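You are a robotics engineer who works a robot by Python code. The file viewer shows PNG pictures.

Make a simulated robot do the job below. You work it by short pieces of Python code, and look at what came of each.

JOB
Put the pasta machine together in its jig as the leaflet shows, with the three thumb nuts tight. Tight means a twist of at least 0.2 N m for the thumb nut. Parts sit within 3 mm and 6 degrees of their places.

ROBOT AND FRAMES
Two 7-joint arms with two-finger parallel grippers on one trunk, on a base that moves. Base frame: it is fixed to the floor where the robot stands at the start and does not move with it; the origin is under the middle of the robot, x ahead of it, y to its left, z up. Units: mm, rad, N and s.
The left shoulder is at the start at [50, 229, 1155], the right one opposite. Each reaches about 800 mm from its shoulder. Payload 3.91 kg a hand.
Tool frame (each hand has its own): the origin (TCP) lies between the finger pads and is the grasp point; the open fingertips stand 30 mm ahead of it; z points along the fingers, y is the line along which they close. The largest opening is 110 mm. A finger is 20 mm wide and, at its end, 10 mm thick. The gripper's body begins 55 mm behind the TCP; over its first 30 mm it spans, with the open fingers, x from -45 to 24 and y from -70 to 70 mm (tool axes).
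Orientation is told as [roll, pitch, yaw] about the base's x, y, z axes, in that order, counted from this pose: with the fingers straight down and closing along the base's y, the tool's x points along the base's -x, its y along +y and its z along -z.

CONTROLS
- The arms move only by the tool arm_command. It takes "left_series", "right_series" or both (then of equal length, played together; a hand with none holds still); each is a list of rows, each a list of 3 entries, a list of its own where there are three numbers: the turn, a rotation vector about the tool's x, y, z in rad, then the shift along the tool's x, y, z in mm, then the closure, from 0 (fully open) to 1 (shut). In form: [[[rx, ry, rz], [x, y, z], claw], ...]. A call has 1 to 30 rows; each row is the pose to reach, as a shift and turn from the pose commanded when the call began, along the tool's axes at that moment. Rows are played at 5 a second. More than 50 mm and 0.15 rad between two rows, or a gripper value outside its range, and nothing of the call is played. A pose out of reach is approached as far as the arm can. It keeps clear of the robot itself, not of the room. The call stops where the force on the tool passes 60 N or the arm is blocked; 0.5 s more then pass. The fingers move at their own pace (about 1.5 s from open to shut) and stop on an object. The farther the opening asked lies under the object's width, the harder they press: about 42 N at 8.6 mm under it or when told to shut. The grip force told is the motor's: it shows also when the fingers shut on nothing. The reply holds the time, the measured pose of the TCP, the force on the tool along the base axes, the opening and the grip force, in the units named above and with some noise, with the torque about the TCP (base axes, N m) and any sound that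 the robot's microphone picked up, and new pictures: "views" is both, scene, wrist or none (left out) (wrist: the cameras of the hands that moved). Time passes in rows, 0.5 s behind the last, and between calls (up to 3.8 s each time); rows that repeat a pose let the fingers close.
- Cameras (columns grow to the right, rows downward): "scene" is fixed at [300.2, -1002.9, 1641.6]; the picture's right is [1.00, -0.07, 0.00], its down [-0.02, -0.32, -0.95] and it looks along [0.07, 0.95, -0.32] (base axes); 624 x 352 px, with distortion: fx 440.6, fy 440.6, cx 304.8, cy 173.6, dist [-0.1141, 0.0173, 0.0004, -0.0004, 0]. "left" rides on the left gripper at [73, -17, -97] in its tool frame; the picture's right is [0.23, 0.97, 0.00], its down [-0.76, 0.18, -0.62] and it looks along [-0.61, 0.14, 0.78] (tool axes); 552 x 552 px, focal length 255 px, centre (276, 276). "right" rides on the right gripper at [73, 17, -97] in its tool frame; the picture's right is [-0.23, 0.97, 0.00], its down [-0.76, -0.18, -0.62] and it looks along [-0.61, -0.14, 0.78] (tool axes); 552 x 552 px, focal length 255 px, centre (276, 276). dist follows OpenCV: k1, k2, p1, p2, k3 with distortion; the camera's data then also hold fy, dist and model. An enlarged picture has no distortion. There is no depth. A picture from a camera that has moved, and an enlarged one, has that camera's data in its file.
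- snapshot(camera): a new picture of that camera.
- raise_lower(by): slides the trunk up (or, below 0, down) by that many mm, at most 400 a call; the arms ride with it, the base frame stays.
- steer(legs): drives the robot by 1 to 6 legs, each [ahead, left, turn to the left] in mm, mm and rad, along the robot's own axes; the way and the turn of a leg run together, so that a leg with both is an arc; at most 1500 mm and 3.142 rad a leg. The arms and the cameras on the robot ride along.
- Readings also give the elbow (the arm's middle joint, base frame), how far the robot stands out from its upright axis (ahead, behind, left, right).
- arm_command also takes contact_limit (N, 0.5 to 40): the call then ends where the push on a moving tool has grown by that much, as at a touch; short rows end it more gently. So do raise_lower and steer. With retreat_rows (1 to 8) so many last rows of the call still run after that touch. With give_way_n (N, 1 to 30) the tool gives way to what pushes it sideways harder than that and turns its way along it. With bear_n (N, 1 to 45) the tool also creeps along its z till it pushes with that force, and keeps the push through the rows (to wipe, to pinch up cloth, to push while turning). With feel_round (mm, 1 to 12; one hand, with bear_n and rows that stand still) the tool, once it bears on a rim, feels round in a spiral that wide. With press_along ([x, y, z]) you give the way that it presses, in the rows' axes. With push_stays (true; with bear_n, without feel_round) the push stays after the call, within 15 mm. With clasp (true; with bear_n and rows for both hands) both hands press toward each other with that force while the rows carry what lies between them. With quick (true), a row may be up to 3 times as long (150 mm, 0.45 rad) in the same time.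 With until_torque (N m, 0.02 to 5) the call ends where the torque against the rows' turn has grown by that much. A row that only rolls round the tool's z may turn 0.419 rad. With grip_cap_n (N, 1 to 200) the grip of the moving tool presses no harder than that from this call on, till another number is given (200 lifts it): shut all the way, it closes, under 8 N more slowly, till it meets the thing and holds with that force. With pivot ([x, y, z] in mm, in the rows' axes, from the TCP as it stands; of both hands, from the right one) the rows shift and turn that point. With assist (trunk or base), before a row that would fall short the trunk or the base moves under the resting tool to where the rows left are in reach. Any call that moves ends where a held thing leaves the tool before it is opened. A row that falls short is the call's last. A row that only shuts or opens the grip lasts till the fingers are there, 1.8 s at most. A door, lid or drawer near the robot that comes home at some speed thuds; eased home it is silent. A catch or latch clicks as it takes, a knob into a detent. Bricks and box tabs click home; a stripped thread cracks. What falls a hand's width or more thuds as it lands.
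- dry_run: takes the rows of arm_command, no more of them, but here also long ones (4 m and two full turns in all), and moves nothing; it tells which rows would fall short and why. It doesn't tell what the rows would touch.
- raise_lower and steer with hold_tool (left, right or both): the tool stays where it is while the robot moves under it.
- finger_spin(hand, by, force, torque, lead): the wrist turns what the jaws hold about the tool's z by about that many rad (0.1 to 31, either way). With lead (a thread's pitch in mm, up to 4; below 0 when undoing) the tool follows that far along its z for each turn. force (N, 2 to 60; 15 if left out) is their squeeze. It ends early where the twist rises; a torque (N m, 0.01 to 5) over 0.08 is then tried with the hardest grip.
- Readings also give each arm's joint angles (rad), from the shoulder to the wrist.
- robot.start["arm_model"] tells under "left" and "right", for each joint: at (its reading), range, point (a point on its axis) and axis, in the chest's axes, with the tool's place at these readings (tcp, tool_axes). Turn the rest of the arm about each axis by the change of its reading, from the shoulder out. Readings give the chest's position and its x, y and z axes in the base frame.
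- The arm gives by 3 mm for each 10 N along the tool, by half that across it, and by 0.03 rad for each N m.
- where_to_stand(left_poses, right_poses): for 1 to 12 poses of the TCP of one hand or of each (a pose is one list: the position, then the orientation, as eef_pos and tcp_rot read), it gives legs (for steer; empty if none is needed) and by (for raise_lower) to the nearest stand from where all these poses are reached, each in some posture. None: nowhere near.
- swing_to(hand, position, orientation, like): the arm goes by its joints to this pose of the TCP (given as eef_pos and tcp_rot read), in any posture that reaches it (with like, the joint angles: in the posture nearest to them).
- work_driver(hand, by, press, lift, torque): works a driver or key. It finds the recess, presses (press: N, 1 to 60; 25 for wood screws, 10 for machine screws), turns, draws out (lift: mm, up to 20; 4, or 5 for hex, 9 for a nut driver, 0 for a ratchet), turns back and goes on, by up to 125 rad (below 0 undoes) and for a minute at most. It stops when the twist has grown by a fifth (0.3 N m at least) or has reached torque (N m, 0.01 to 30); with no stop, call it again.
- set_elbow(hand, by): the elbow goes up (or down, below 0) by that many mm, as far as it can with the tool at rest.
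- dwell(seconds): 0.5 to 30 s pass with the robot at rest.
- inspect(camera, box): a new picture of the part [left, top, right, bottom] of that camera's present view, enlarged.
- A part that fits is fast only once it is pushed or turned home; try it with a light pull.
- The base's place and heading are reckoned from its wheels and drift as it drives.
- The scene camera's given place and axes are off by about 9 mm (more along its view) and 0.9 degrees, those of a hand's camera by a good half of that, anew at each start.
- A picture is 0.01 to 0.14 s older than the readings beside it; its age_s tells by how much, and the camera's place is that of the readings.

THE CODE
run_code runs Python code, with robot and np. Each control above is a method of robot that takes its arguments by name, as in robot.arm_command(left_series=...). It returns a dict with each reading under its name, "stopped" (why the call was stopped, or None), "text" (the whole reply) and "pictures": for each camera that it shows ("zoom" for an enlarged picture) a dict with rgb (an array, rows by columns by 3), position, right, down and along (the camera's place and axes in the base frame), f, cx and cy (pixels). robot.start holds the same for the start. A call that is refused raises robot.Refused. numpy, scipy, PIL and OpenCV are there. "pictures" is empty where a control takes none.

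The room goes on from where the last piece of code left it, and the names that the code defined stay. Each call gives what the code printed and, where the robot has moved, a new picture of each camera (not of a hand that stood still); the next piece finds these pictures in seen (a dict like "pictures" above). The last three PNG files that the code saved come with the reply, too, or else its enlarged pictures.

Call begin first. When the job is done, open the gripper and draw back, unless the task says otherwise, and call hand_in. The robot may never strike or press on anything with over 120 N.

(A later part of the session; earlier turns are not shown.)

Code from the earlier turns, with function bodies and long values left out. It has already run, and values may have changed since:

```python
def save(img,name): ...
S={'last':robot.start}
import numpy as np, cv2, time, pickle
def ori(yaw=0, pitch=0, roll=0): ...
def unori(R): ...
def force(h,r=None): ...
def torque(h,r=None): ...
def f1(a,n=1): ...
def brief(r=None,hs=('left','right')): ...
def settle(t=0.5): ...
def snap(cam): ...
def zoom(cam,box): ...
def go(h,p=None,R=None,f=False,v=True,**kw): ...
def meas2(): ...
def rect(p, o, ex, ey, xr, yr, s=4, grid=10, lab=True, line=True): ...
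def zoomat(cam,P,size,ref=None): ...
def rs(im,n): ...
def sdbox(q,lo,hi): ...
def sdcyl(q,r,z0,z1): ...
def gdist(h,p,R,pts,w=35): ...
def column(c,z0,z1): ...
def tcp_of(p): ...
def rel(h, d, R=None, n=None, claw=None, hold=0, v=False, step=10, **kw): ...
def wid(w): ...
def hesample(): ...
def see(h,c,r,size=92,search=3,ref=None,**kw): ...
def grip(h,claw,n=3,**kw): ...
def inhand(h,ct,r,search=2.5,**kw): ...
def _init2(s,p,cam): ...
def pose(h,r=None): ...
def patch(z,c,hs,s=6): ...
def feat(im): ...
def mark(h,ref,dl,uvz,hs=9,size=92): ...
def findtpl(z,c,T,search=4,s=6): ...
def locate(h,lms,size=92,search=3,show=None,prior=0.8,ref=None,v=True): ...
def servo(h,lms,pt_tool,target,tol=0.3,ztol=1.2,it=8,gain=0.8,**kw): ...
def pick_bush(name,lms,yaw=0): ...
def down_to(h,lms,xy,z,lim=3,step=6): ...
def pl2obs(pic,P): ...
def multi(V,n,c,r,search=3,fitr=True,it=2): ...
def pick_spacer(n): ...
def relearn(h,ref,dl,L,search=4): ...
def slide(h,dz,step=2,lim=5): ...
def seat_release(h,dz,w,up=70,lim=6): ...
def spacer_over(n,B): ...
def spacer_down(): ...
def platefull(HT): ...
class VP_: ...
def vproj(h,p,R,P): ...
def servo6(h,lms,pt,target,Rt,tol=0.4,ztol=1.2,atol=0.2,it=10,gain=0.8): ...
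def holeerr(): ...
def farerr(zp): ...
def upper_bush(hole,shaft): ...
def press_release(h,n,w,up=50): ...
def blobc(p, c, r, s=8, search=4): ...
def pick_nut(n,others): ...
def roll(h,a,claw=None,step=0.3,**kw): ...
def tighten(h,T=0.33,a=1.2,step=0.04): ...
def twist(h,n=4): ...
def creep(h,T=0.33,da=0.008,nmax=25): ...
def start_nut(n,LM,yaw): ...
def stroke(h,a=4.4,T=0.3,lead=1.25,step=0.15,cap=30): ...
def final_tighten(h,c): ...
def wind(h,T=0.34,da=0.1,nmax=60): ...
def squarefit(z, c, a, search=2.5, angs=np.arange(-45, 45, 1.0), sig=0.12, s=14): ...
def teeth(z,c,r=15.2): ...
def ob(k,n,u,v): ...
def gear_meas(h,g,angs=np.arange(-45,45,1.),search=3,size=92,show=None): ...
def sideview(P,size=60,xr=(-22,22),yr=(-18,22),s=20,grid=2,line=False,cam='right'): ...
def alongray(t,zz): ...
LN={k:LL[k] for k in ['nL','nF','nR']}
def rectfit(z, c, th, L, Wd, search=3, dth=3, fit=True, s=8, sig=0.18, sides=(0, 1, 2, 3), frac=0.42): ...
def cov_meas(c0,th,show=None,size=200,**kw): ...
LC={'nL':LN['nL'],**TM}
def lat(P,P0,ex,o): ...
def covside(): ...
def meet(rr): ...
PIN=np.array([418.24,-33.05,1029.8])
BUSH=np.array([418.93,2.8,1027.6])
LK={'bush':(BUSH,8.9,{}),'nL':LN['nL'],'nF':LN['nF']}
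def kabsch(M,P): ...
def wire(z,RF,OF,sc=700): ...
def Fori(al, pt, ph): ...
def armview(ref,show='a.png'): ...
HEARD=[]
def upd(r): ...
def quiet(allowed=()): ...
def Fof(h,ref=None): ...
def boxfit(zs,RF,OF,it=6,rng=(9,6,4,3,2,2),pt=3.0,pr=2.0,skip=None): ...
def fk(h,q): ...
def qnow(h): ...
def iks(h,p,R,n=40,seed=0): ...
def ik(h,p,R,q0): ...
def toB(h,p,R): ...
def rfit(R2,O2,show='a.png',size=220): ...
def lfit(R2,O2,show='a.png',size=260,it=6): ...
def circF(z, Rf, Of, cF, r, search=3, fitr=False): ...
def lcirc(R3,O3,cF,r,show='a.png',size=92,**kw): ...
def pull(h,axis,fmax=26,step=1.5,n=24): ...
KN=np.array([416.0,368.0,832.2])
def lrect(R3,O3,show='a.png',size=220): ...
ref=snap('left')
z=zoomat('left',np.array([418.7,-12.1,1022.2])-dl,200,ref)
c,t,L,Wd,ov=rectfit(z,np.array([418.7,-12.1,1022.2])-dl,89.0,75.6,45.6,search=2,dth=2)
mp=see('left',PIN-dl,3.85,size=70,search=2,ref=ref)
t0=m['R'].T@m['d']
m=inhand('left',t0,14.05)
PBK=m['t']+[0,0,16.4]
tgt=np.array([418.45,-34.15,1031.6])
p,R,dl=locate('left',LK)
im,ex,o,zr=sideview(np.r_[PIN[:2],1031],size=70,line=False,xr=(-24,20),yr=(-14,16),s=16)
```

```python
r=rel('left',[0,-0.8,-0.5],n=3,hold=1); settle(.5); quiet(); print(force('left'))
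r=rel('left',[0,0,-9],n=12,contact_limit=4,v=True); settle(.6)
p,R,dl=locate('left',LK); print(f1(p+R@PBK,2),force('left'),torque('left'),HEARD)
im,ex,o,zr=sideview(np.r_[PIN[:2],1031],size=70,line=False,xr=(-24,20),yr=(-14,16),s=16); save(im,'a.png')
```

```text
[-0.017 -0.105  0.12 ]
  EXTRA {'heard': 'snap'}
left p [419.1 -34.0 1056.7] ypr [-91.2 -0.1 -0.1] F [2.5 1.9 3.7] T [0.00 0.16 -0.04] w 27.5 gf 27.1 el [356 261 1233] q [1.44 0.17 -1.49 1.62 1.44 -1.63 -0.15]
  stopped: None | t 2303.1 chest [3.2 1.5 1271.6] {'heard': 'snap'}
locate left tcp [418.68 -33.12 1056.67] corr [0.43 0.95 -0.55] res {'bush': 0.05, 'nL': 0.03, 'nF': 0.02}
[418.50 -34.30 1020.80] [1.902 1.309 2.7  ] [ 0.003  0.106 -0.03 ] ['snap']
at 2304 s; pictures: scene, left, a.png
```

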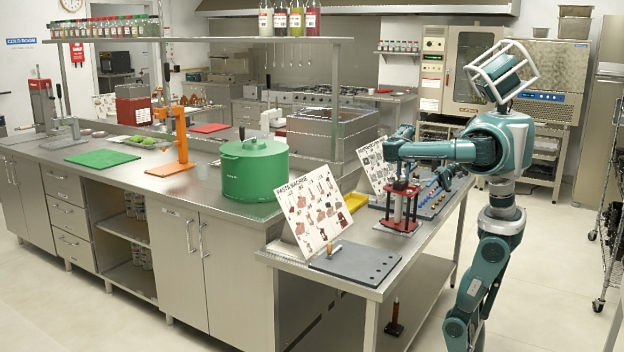

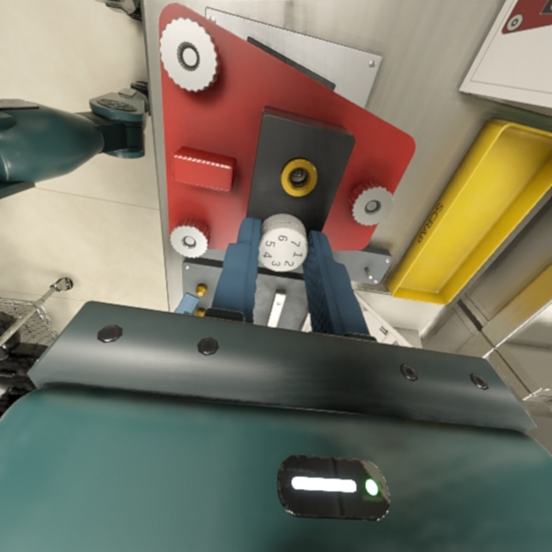

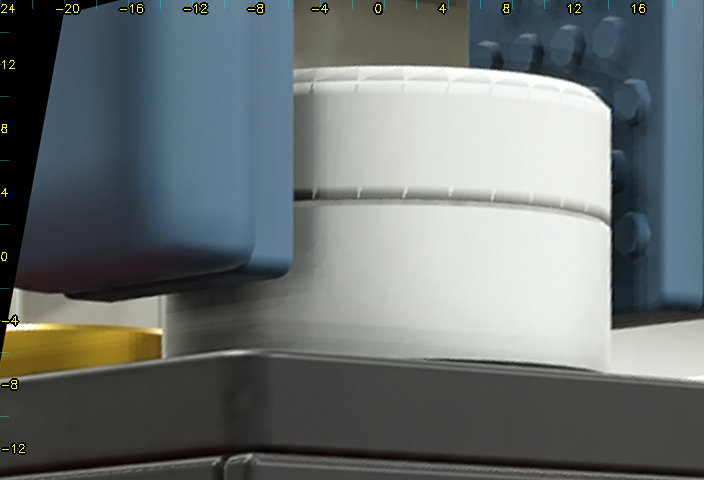

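```python
quiet(('snap',))
grip('left',wid(38),n=4); quiet()
r=rel('left',[0,0,60],step=5,contact_limit=4,v=True); settle(.6); quiet()
p,R=pose('right'); go('right',p+[-10,8,48],R,step=15)
go('left',[420,100,1135],ori(-90),step=30,claw=wid(34),v=False)
go('left',[490,340,1060],ori(-90),step=35,v=False)
go('left',[525.4,352.2,895],ori(-90),step=25,v=False); settle(.8)
m=see('left',[525.4,352.2,830.2],8.5); print(f1(m['c'],2),f1(m['d'],2))
za=zoomat('left',m['c']+[0,40,0],260); save(rect(za,m['c'],[0,-1,0],[1,0,0],(-95,15),(-15,15),s=10,grid=5,line=True),'b.png')
rel('left',[m['d'][0],m['d'][1],868-m['p'][2]],step=6,contact_limit=4); settle(.6)
m=see('left',m['c'],8.5); print(f1(m['c'],2),f1(m['d'],2))
rel('left',[m['d'][0]*.8,m['d'][1]*.8,849.5-m['p'][2]],step=4,contact_limit=4,v=True); settle(.6)
m=see('left',m['c'],8.5); print(f1(m['c'],2),f1(m['d'],2),f1(unori(m['R']),2)); quiet()
save(np.hstack([m['z'].rgb,rs(m['ov'],552)]),'a.png')
```

```text
left p [419.0 -32.9 1055.7] ypr [-91.2 -0.1 -0.1] F [0.2 0.3 0.4] T [-0.01 -0.02 0.02] w 38.1 gf 0.1 el [356 260 1231] q [1.43 0.17 -1.50 1.62 1.44 -1.63 -0.15]
  stopped: None | t 2304.9 chest [3.2 1.3 1271.5] 
left p [419.5 -33.0 1114.0] ypr [-91.2 -0.1 -0.1] F [-0.2 -0.3 -0.6] T [-0.01 0.03 -0.01] w 38.1 gf 0.1 el [360 259 1260] q [1.52 0.16 -1.41 1.61 1.52 -1.73 -0.15]
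  stopped: None | t 2307.9 chest [3.1 1.3 1271.5] 
right p [320.2 -224.8 987.1] ypr [-25.0 0.1 60.2] F [0.1 -0.7 0.2] T [-0.01 -0.01 -0.01] w 66.5 gf 0.1 el [-28 -480 1104] q [-0.57 0.93 0.16 2.21 -1.40 0.84 -2.67]
  stopped: None | t 2310.4 chest [3.2 1.3 1271.6] 
[526.28 352.00 830.20] [0.94 1.26 -60.94]
[525.44 351.08 830.20] [-0.09 -2.45 -37.44]
left p [526.8 351.5 850.5] ypr [-90.1 0.1 0.0] F [-0.2 0.5 0.6] T [-0.07 -0.02 0.01] w 34.0 gf 0.1 el [256 431 1160] q [1.06 0.77 -1.48 1.11 1.36 -1.18 -1.21]
  stopped: None | t 2320.0 chest [1.6 0.9 1273.0] 
[525.64 352.52 830.20] [-0.00 0.73 -19.99] [-90.01 -0.02 0.05]
at 2321 s; pictures: scene, right, left, b.png, a.png
```

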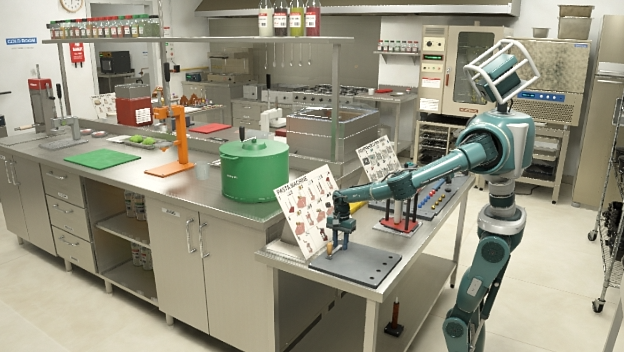

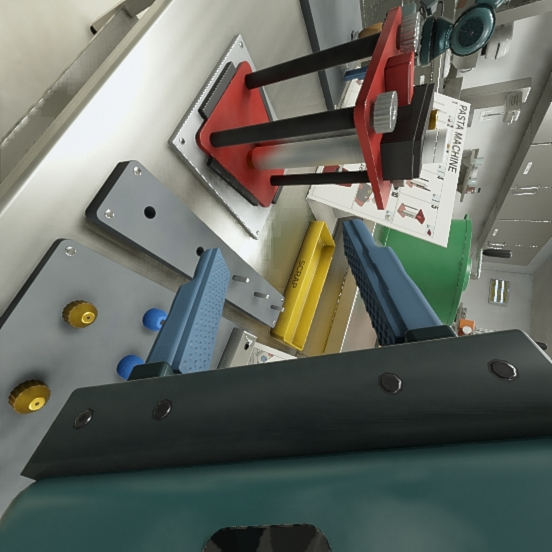

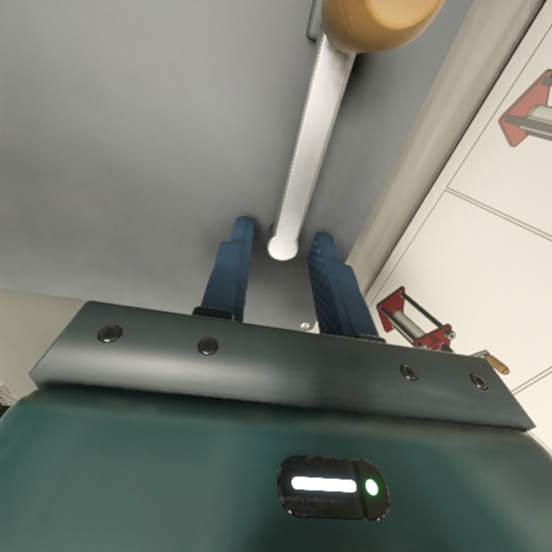

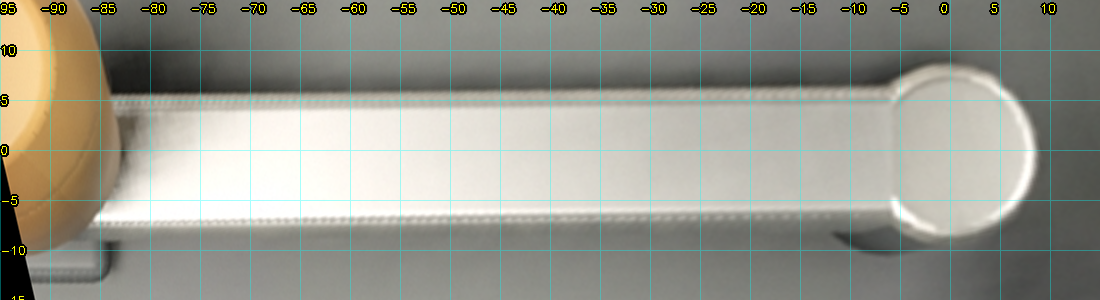

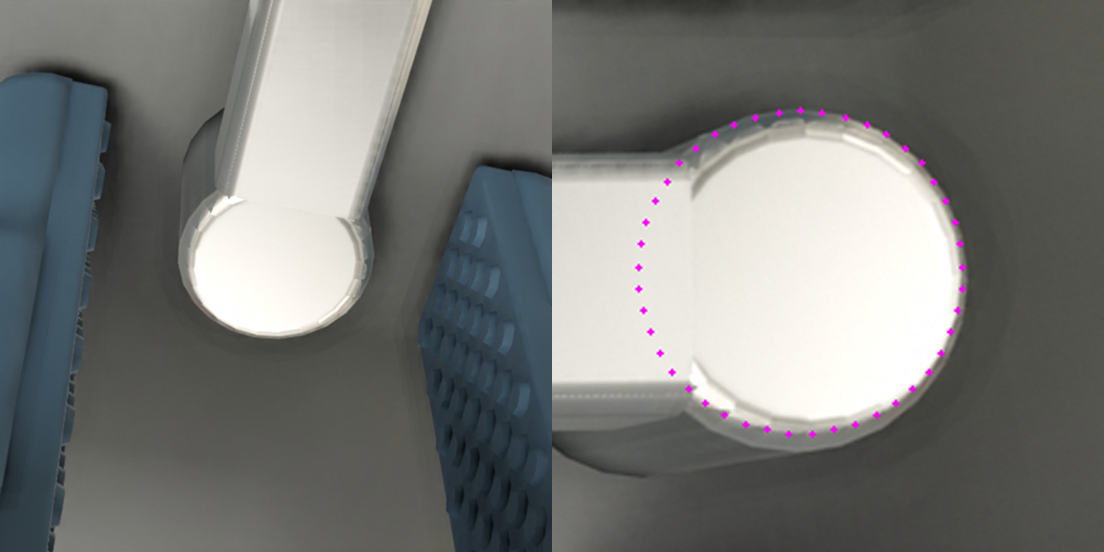

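```python
grip('left',1.0,n=9,grip_cap_n=42); quiet()
r=rel('left',[0,0,24],step=2.5,contact_limit=8,v=True)
assert not r['stopped']
r=rel('left',[0,0,50],step=8,v=True); settle(.6); quiet()
ref=snap('left'); p,R=tcp_of(ref)
mh=see('left',p+R@np.array([1.5,-0.3,17.3]),8.5,ref=ref,search=2); TH=R.T@mh['d']; print('hub',f1(TH,2),f1(unori(R),2))
za=zoomat('left',p+R@np.array([35,0,17.]),260,ref)
save(rect(za,mh['c'],R@[-1,0,0],R@[0,1,0],(-95,15),(-15,15),s=10,grid=5,line=True),'b.png')
PEG=TH+[0,0,26.5]
go('left',[490,340,1060],ori(-90),step=30,v=False)
go('left',[440,230,1130],ori(-90),step=30,v=False)
go('left',[420,80,1135],ori(-91.5),step=30,v=False)
go('left',[419.2,1.5,1100],ori(-91.5),step=15); settle(1.0); quiet()
p,R,dl=locate('left',LC)
rel('left',np.r_[BUSH[:2],1036]-(p+R@PEG),step=5,contact_limit=3); settle(.6); quiet()
p,R,dl=locate('left',LC); print(f1(p+R@PEG-BUSH,2),f1(unori(R),2)); save(np.hstack(S['ims']),'c.png')
im,ex,o,zr=sideview(BUSH,size=70,line=True,xr=(-20,16),yr=(-8,28),s=20); save(im,'a.png'); print(ex)
```

```text
left p [526.9 351.7 850.7] ypr [-90.1 0.1 0.0] F [0.1 0.2 0.1] T [-0.01 0.02 0.03] w 16.6 gf 42.7 el [261 434 1159] q [1.06 0.77 -1.48 1.11 1.36 -1.18 -1.21]
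  stopped: None | t 2323.0 chest [1.6 0.9 1273.0] 
left p [526.3 351.4 874.6] ypr [-90.1 0.2 0.0] F [-0.8 0.0 -0.5] T [-0.08 0.01 -0.01] w 16.6 gf 41.9 el [257 439 1172] q [1.10 0.81 -1.47 1.18 1.36 -1.22 -1.18]
  stopped: None | t 2325.5 chest [1.6 0.9 1272.9] 
left p [526.3 353.3 924.1] ypr [-90.1 0.2 0.0] F [-0.1 0.2 -0.9] T [-0.05 -0.03 0.03] w 16.6 gf 41.5 el [254 453 1191] q [1.16 0.87 -1.44 1.28 1.37 -1.32 -1.15]
  stopped: None | t 2327.4 chest [1.6 0.9 1272.9] 
hub [2.54 -0.38 17.30] [-89.92 0.11 -0.05]
left p [420.8 0.5 1100.9] ypr [-91.4 -0.3 -0.1] F [-0.3 0.5 0.9] T [-0.03 0.02 -0.03] w 16.6 gf 41.8 el [357 292 1248] q [1.46 0.26 -1.41 1.70 1.49 -1.72 -0.17]
  stopped: None | t 2334.0 chest [1.6 -0.4 1277.2] 
locate left tcp [420.86 0.22 1100.14] corr [0.49 -0.50 0.77] res {'nL': 0.04, 't0': 0.05, 't1': 0.02}
locate left tcp [417.64 0.32 1079.69] corr [0.46 -1.47 -0.77] res {'nL': 0.05, 't0': 0.07, 't1': 0.04}
[-1.64 0.32 8.31] [-91.60 -0.33 -0.08]
[ 0.799 -0.602  0.   ]
at 2337 s; pictures: scene, left, b.png, c.png, a.png
```

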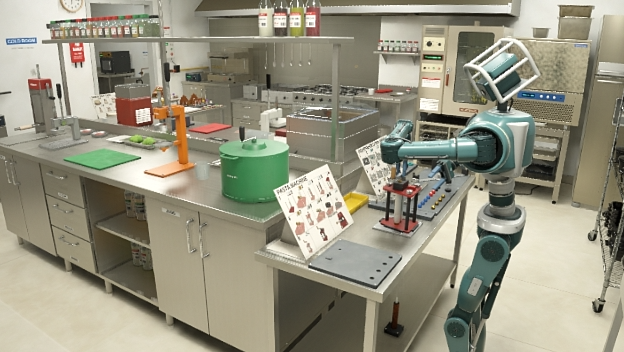

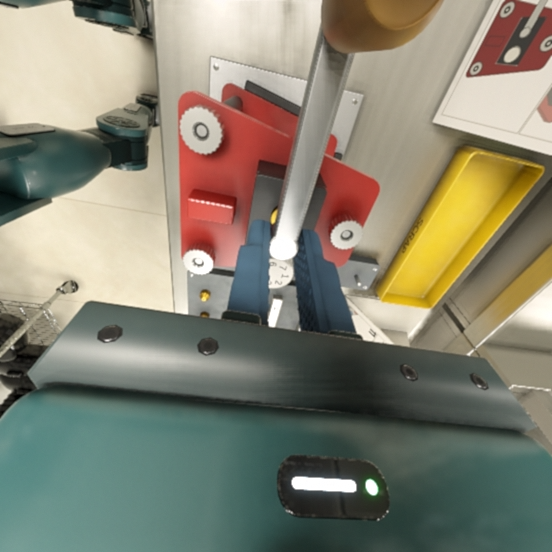

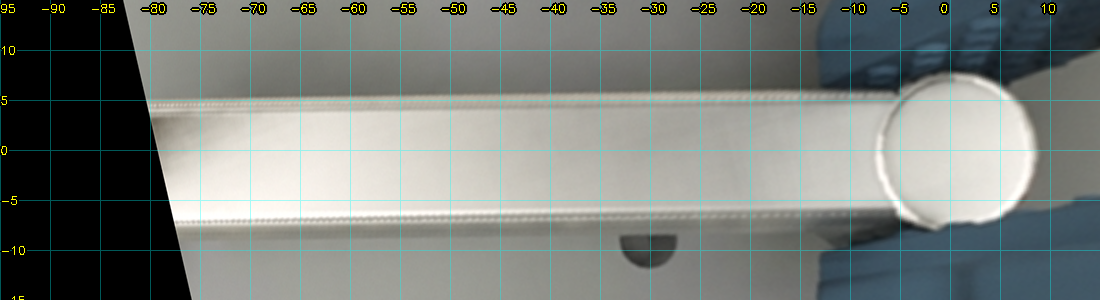

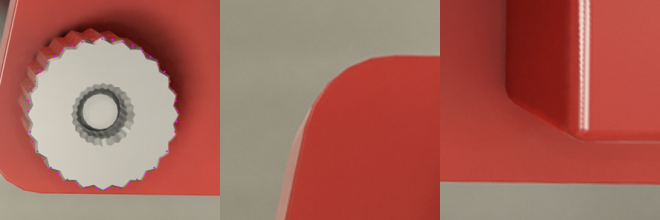

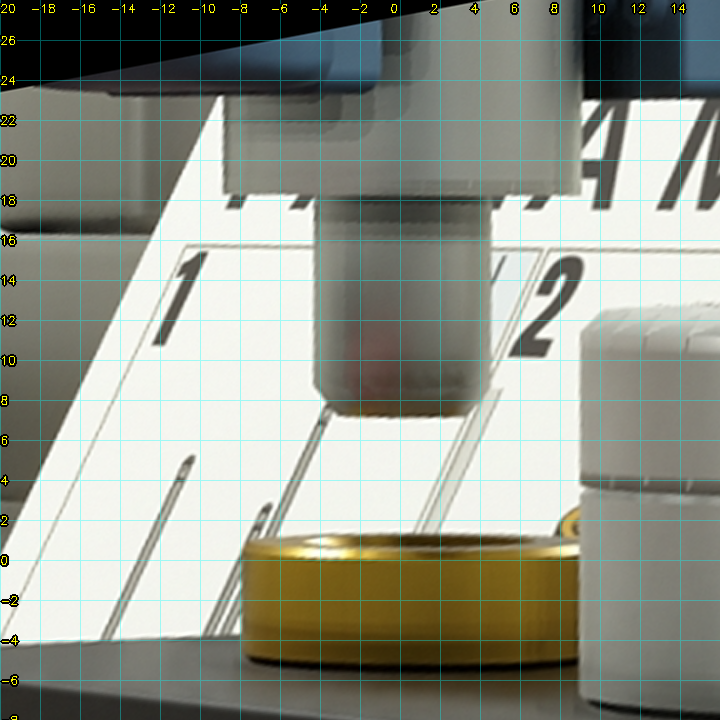

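```python
PEG=np.array([1.55,-0.3,45.5]); tgt=np.r_[BUSH[:2],1029.3]
p,R,e,ea=servo6('left',LC,PEG,tgt,ori(-91.8),tol=0.4,ztol=1.0,atol=0.3,it=8,gain=0.7); quiet()
im0,ex,o,zr=sideview(BUSH,size=60,line=False,xr=(-20,16),yr=(-8,22),s=16)
r=rel('left',[e[0]*.5,e[1]*.5,-6],n=6,contact_limit=3,v=True); settle(.5); quiet()
p,R,dl=locate('left',LC); print(f1(p+R@PEG-BUSH,2),force('left'),torque('left'),f1(unori(R),2))
im,ex,o,zr=sideview(BUSH,size=60,line=False,xr=(-20,16),yr=(-8,22),s=16); save(np.hstack([im0,im]),'a.png')
```

```text
err [1.60 0.66 -4.90] ang [-0.34 -0.07 -0.20] corr [0.46 -1.47 -0.77]
  err [-0.23 0.86 0.27] ang [-0.19 -0.14 -0.26] corr [-0.35 1.21 0.01]
  err [-0.09 1.10 0.37] ang [0.01 -0.28 0.07] corr [0.71 0.23 -0.51]
  err [-1.32 -0.75 0.75] ang [0.01 -0.30 0.06] corr [-0.52 -0.23 -0.29]
  err [-0.42 0.05 -0.14] ang [0.17 0.40 0.06] corr [-0.12 -0.21 0.12]
  err [1.16 -0.18 0.20] ang [0.07 -0.30 0.11] corr [-0.64 0.05 -0.71]
  err [0.08 -0.78 -0.65] ang [-0.10 0.03 0.04] corr [0.88 0.45 -0.33]
  err [-0.42 0.11 -0.63] ang [-0.08 0.11 0.09] corr [0.11 0.37 -0.80]
  err [0.48 0.88 2.24] ang [-0.17 0.16 0.04] corr [0.46 -0.49 0.43]
left p [420.0 1.8 1068.3] ypr [-91.8 -0.1 0.1] F [-0.2 0.4 -0.9] T [-0.04 0.00 -0.01] w 16.6 gf 41.5 el [352 294 1232] q [1.41 0.27 -1.45 1.71 1.42 -1.67 -0.18]
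  stopped: None | t 2350.3 chest [1.5 -0.3 1277.2] 
locate left tcp [418.94 1.63 1067.96] corr [1.05 0.44 -0.59] res {'nL': 0.13, 't0': 0.12, 't1': 0.12}
[-0.18 0.43 -5.14] [ 0.195  0.407 -0.58 ] [-0.042  0.004  0.02 ] [-91.78 -0.05 0.07]
at 2351 s; pictures: scene, left, a.png
```

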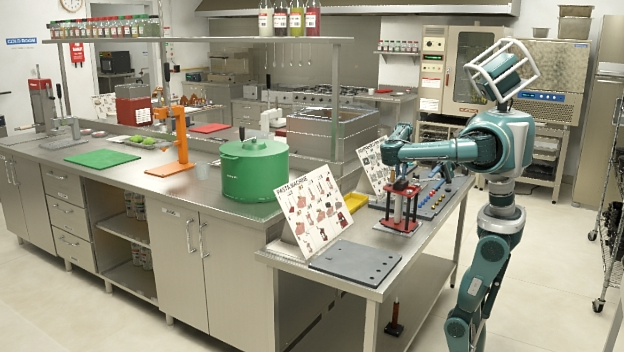

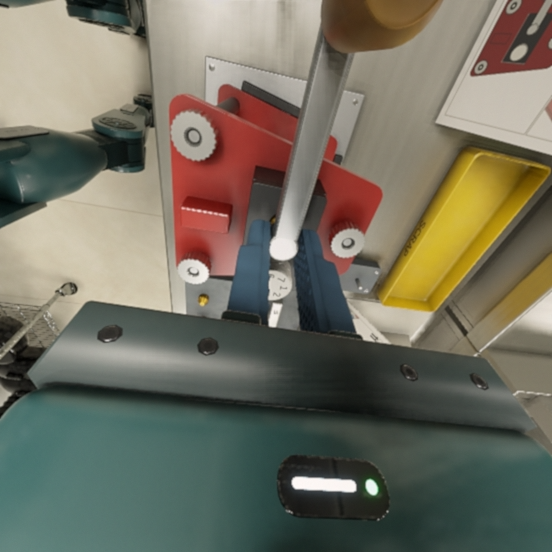

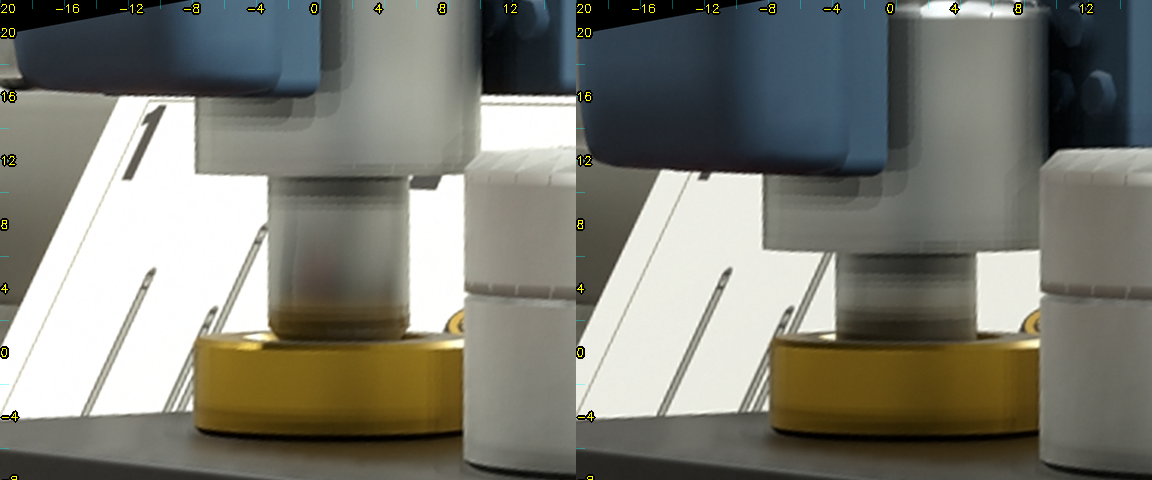

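```python
r=rel('left',[0.1,-0.35,-3],n=4,contact_limit=3,v=True)
for k in range(8):
    if HEARD or r['stopped']: break
    r=rel('left',[0,0,-0.8],n=2,hold=2); F=force('left'); print(k,f1(pose('left')[0]),f1(F),f1(torque('left'),2),HEARD)
    if F[2]>4: break
settle(1.0)
p,R,dl=locate('left',LC); print(f1(p+R@PEG-BUSH,2),force('left'),torque('left'),HEARD)
im,ex,o,zr=sideview(BUSH,size=60,line=False,xr=(-20,16),yr=(-8,22),s=16); save(im,'a.png')
```

```text
left p [421.4 0.3 1065.8] ypr [-91.8 -0.2 0.1] F [-0.5 0.6 0.0] T [-0.00 -0.01 0.02] w 16.6 gf 41.8 el [351 292 1229] q [1.41 0.27 -1.45 1.70 1.42 -1.67 -0.18]
  stopped: None | t 2351.9 chest [1.4 -0.1 1277.2] 
0 [420.6 2.2 1064.4] [-0.2 0.8 -0.2] [-0.03 0.00 0.00] []
1 [419.9 0.4 1064.3] [0.1 1.2 -0.5] [-0.01 0.02 -0.01] []
  EXTRA {'heard': 'snap'}
2 [420.1 0.8 1063.8] [0.7 0.6 0.8] [0.13 0.09 0.02] ['snap']
locate left tcp [419.22 1.31 1062.69] corr [0.62 -0.04 1.33] res {'nL': 0.12, 't0': 0.11, 't1': 0.13}
[0.12 0.11 -10.41] [2.405 0.635 0.42 ] [ 0.124  0.038 -0.04 ] ['snap']
at 2356 s; pictures: scene, left, a.png
```

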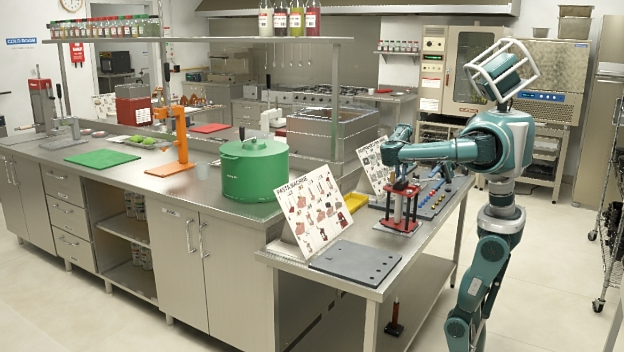

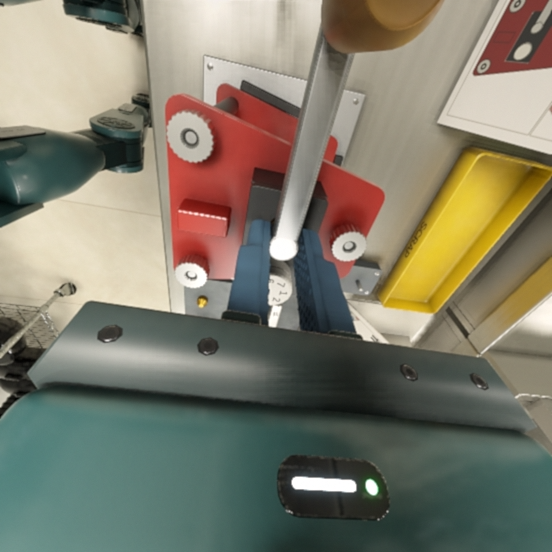

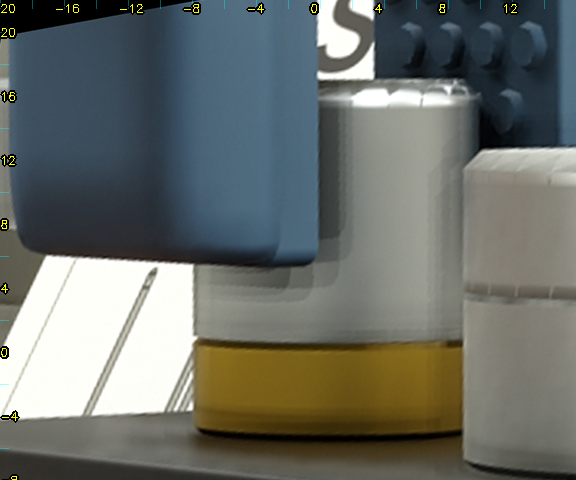

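```python
quiet(('snap',))
settle(0.5); quiet()
grip('left',wid(30),n=4); settle(2.0); quiet()
im,ex,o,zr=sideview(BUSH,size=60,line=False,xr=(-20,16),yr=(-8,22),s=16); save(im,'b.png')
r=rel('left',[0,0,90],step=5,contact_limit=3,v=True); settle(.6); quiet()
go('left',[419,-35,1180],ori(-91),step=15); settle(1.5); quiet()
ref=snap('left'); p,R,dl=locate('left',LN,ref=ref)
z=zoomat('left',np.array([419,15,1030])-dl,280,ref)
a=rect(z,np.array([418.93,2.8,1043.5])-dl,[0,-1,0],[1,0,0],(-120,75),(-75,70),s=5,grid=10,line=False)
save(a,'a.png')
```

```text
left p [419.7 0.6 1063.8] ypr [-91.8 -0.1 0.1] F [0.4 0.3 -0.0] T [-0.01 -0.01 -0.02] w 29.6 gf 0.0 el [350 295 1228] q [1.40 0.27 -1.45 1.71 1.41 -1.67 -0.18]
  stopped: None | t 2357.6 chest [1.5 -0.3 1277.2] 
left p [420.5 1.2 1152.7] ypr [-91.8 -0.1 0.1] F [0.4 0.6 -0.3] T [0.00 0.03 -0.02] w 29.6 gf 0.1 el [357 294 1286] q [1.57 0.26 -1.39 1.69 1.59 -1.75 -0.17]
  stopped: None | t 2363.8 chest [2.6 1.1 1284.0] 
left p [421.7 -34.5 1179.4] ypr [-91.3 0.2 -0.1] F [-0.6 0.1 -0.2] T [0.00 0.01 0.02] w 29.6 gf 0.1 el [360 252 1304] q [1.64 0.14 -1.38 1.57 1.64 -1.77 -0.15]
  stopped: None | t 2366.3 chest [1.1 0.8 1283.3] 
locate left tcp [419.78 -34.83 1178.30] corr [0.61 -0.11 -0.86] res {'nL': 0.06, 'nF': 0.14, 'nR': 0.1}
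at 2368 s; pictures: scene, left, b.png, a.png
```

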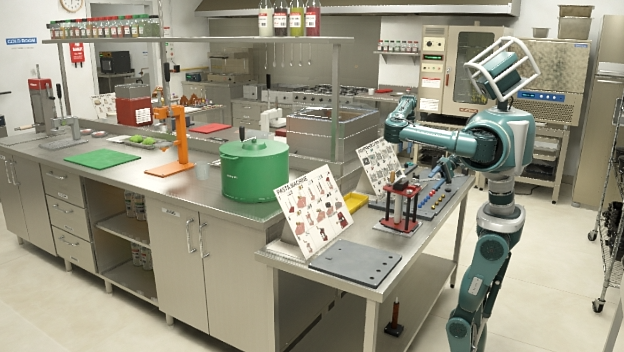

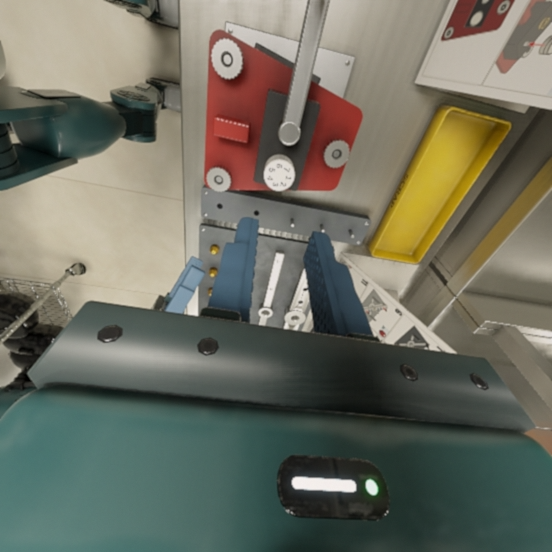

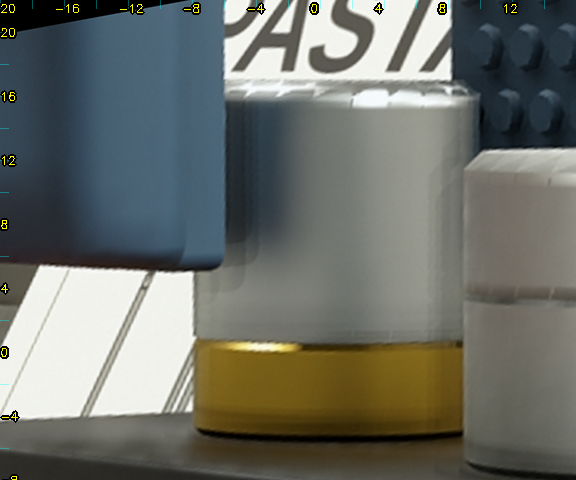

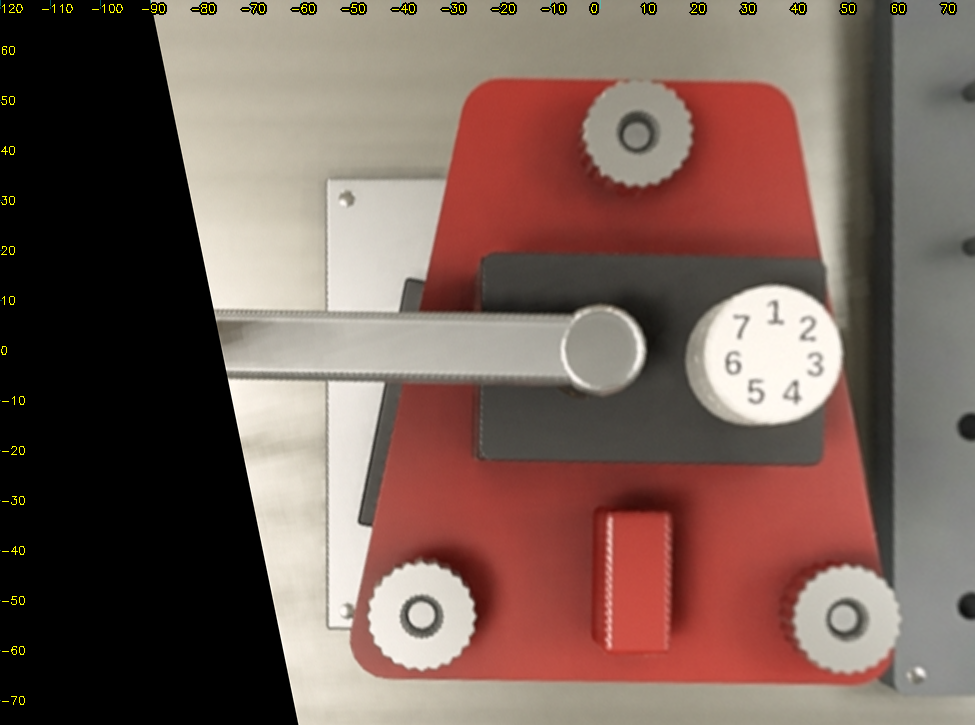

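```python
P0=np.array([419,-11.5,915.])
im1,ex,o,zr=sideview(P0,size=330,line=False,xr=(-100,100),yr=(-125,175),s=2.4,grid=20)
im2,ex,o,zr=sideview([419,-11.5,845.],size=110,line=False,xr=(-60,60),yr=(-45,45),s=8,grid=5)
save(np.hstack([im1,im2]),'a.png')
go('left',[400,120,1230],ori(-60),step=30,claw=0.0,v=False)
go('left',[330,330,1170],ori(-40,10),step=30,v=False)
p,R=pose('right')
go('right',[310,-260,1100],R,step=25,claw=0.0,v=False)
go('right',[310,-330,1160],ori(-10,0,25),step=25); 
r=upd(robot.dwell(seconds=10)); brief(r,['left','right']); quiet()
sc=zoom('scene',[340,150,460,270]); save(np.hstack([sc.rgb,cv2.resize(snap('left').rgb,(sc.rgb.shape[0],sc.rgb.shape[0]))]),'b.png')
```

```text
right p [309.7 -327.0 1159.6] ypr [-10.1 -0.0 25.0] F [-0.2 0.5 0.7] T [-0.01 -0.01 0.00] w 110.0 gf 0.1 el [40 -537 1246] q [-0.63 1.39 0.90 2.23 -1.20 1.57 -2.38]
  stopped: None | t 2375.5 chest [1.4 0.4 1285.6] 
left p [329.7 329.6 1168.3] ypr [-40.0 10.0 -0.2] F [0.0 -0.0 0.0] T [0.03 -0.02 0.01] w 110.0 gf 0.0 el [76 539 1292] q [1.65 1.56 -1.37 2.29 1.75 -1.60 0.06]
right p [309.7 -327.0 1159.7] ypr [-10.1 0.1 25.0] F [-0.0 -0.0 -0.0] T [-0.01 -0.01 -0.04] w 110.0 gf 0.1 el [40 -537 1246] q [-0.63 1.39 0.90 2.23 -1.20 1.57 -2.38]
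  stopped: None | t 2385.5 chest [1.4 0.4 1285.6]
at 2386 s; pictures: scene, right, left, a.png, b.png
```

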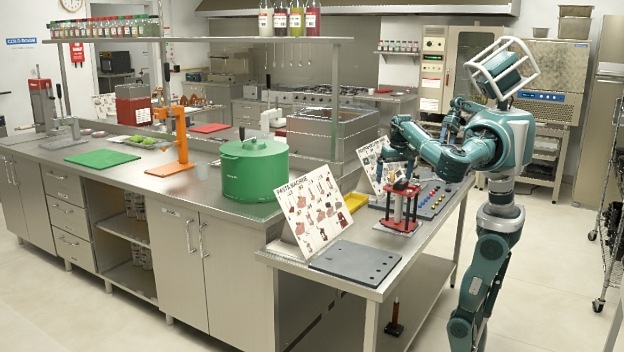

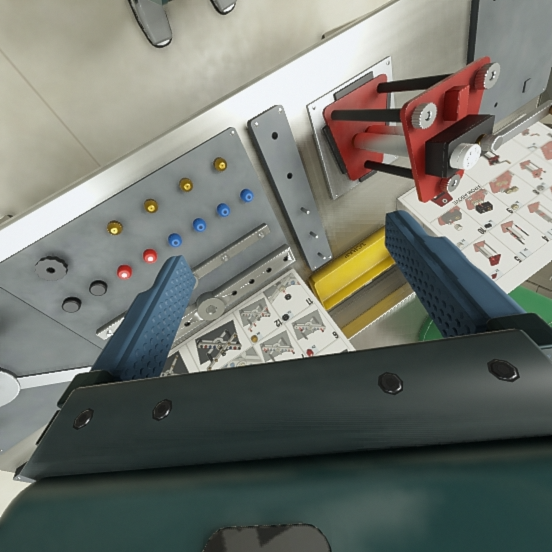

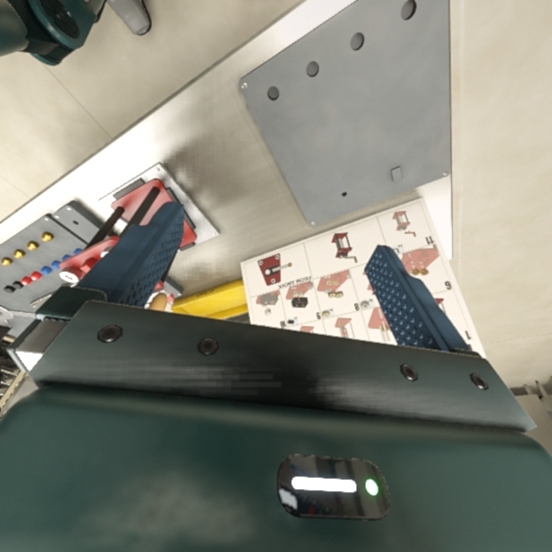

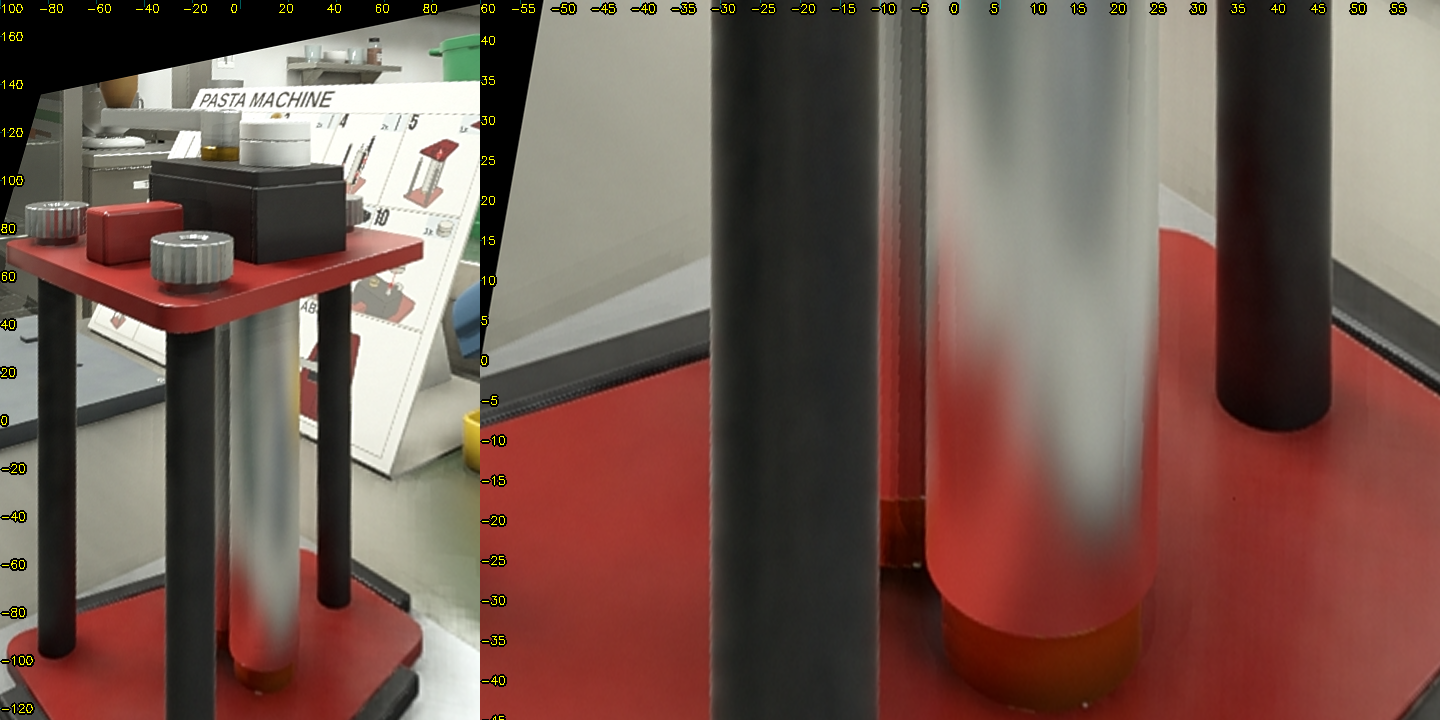

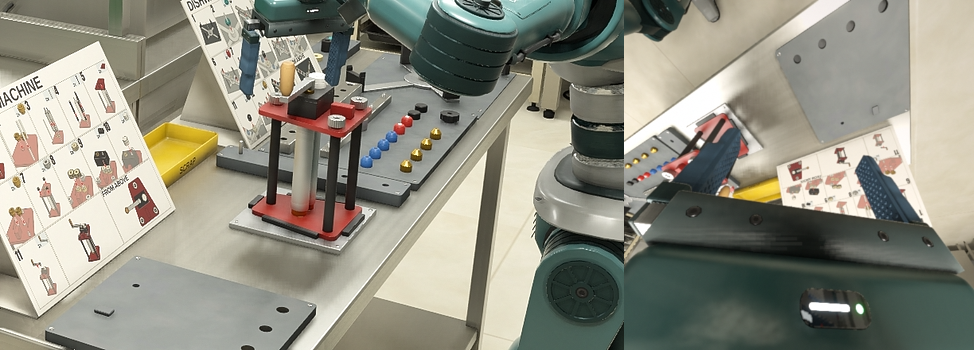

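Request:
hand_in()

```text
Handed in.
```

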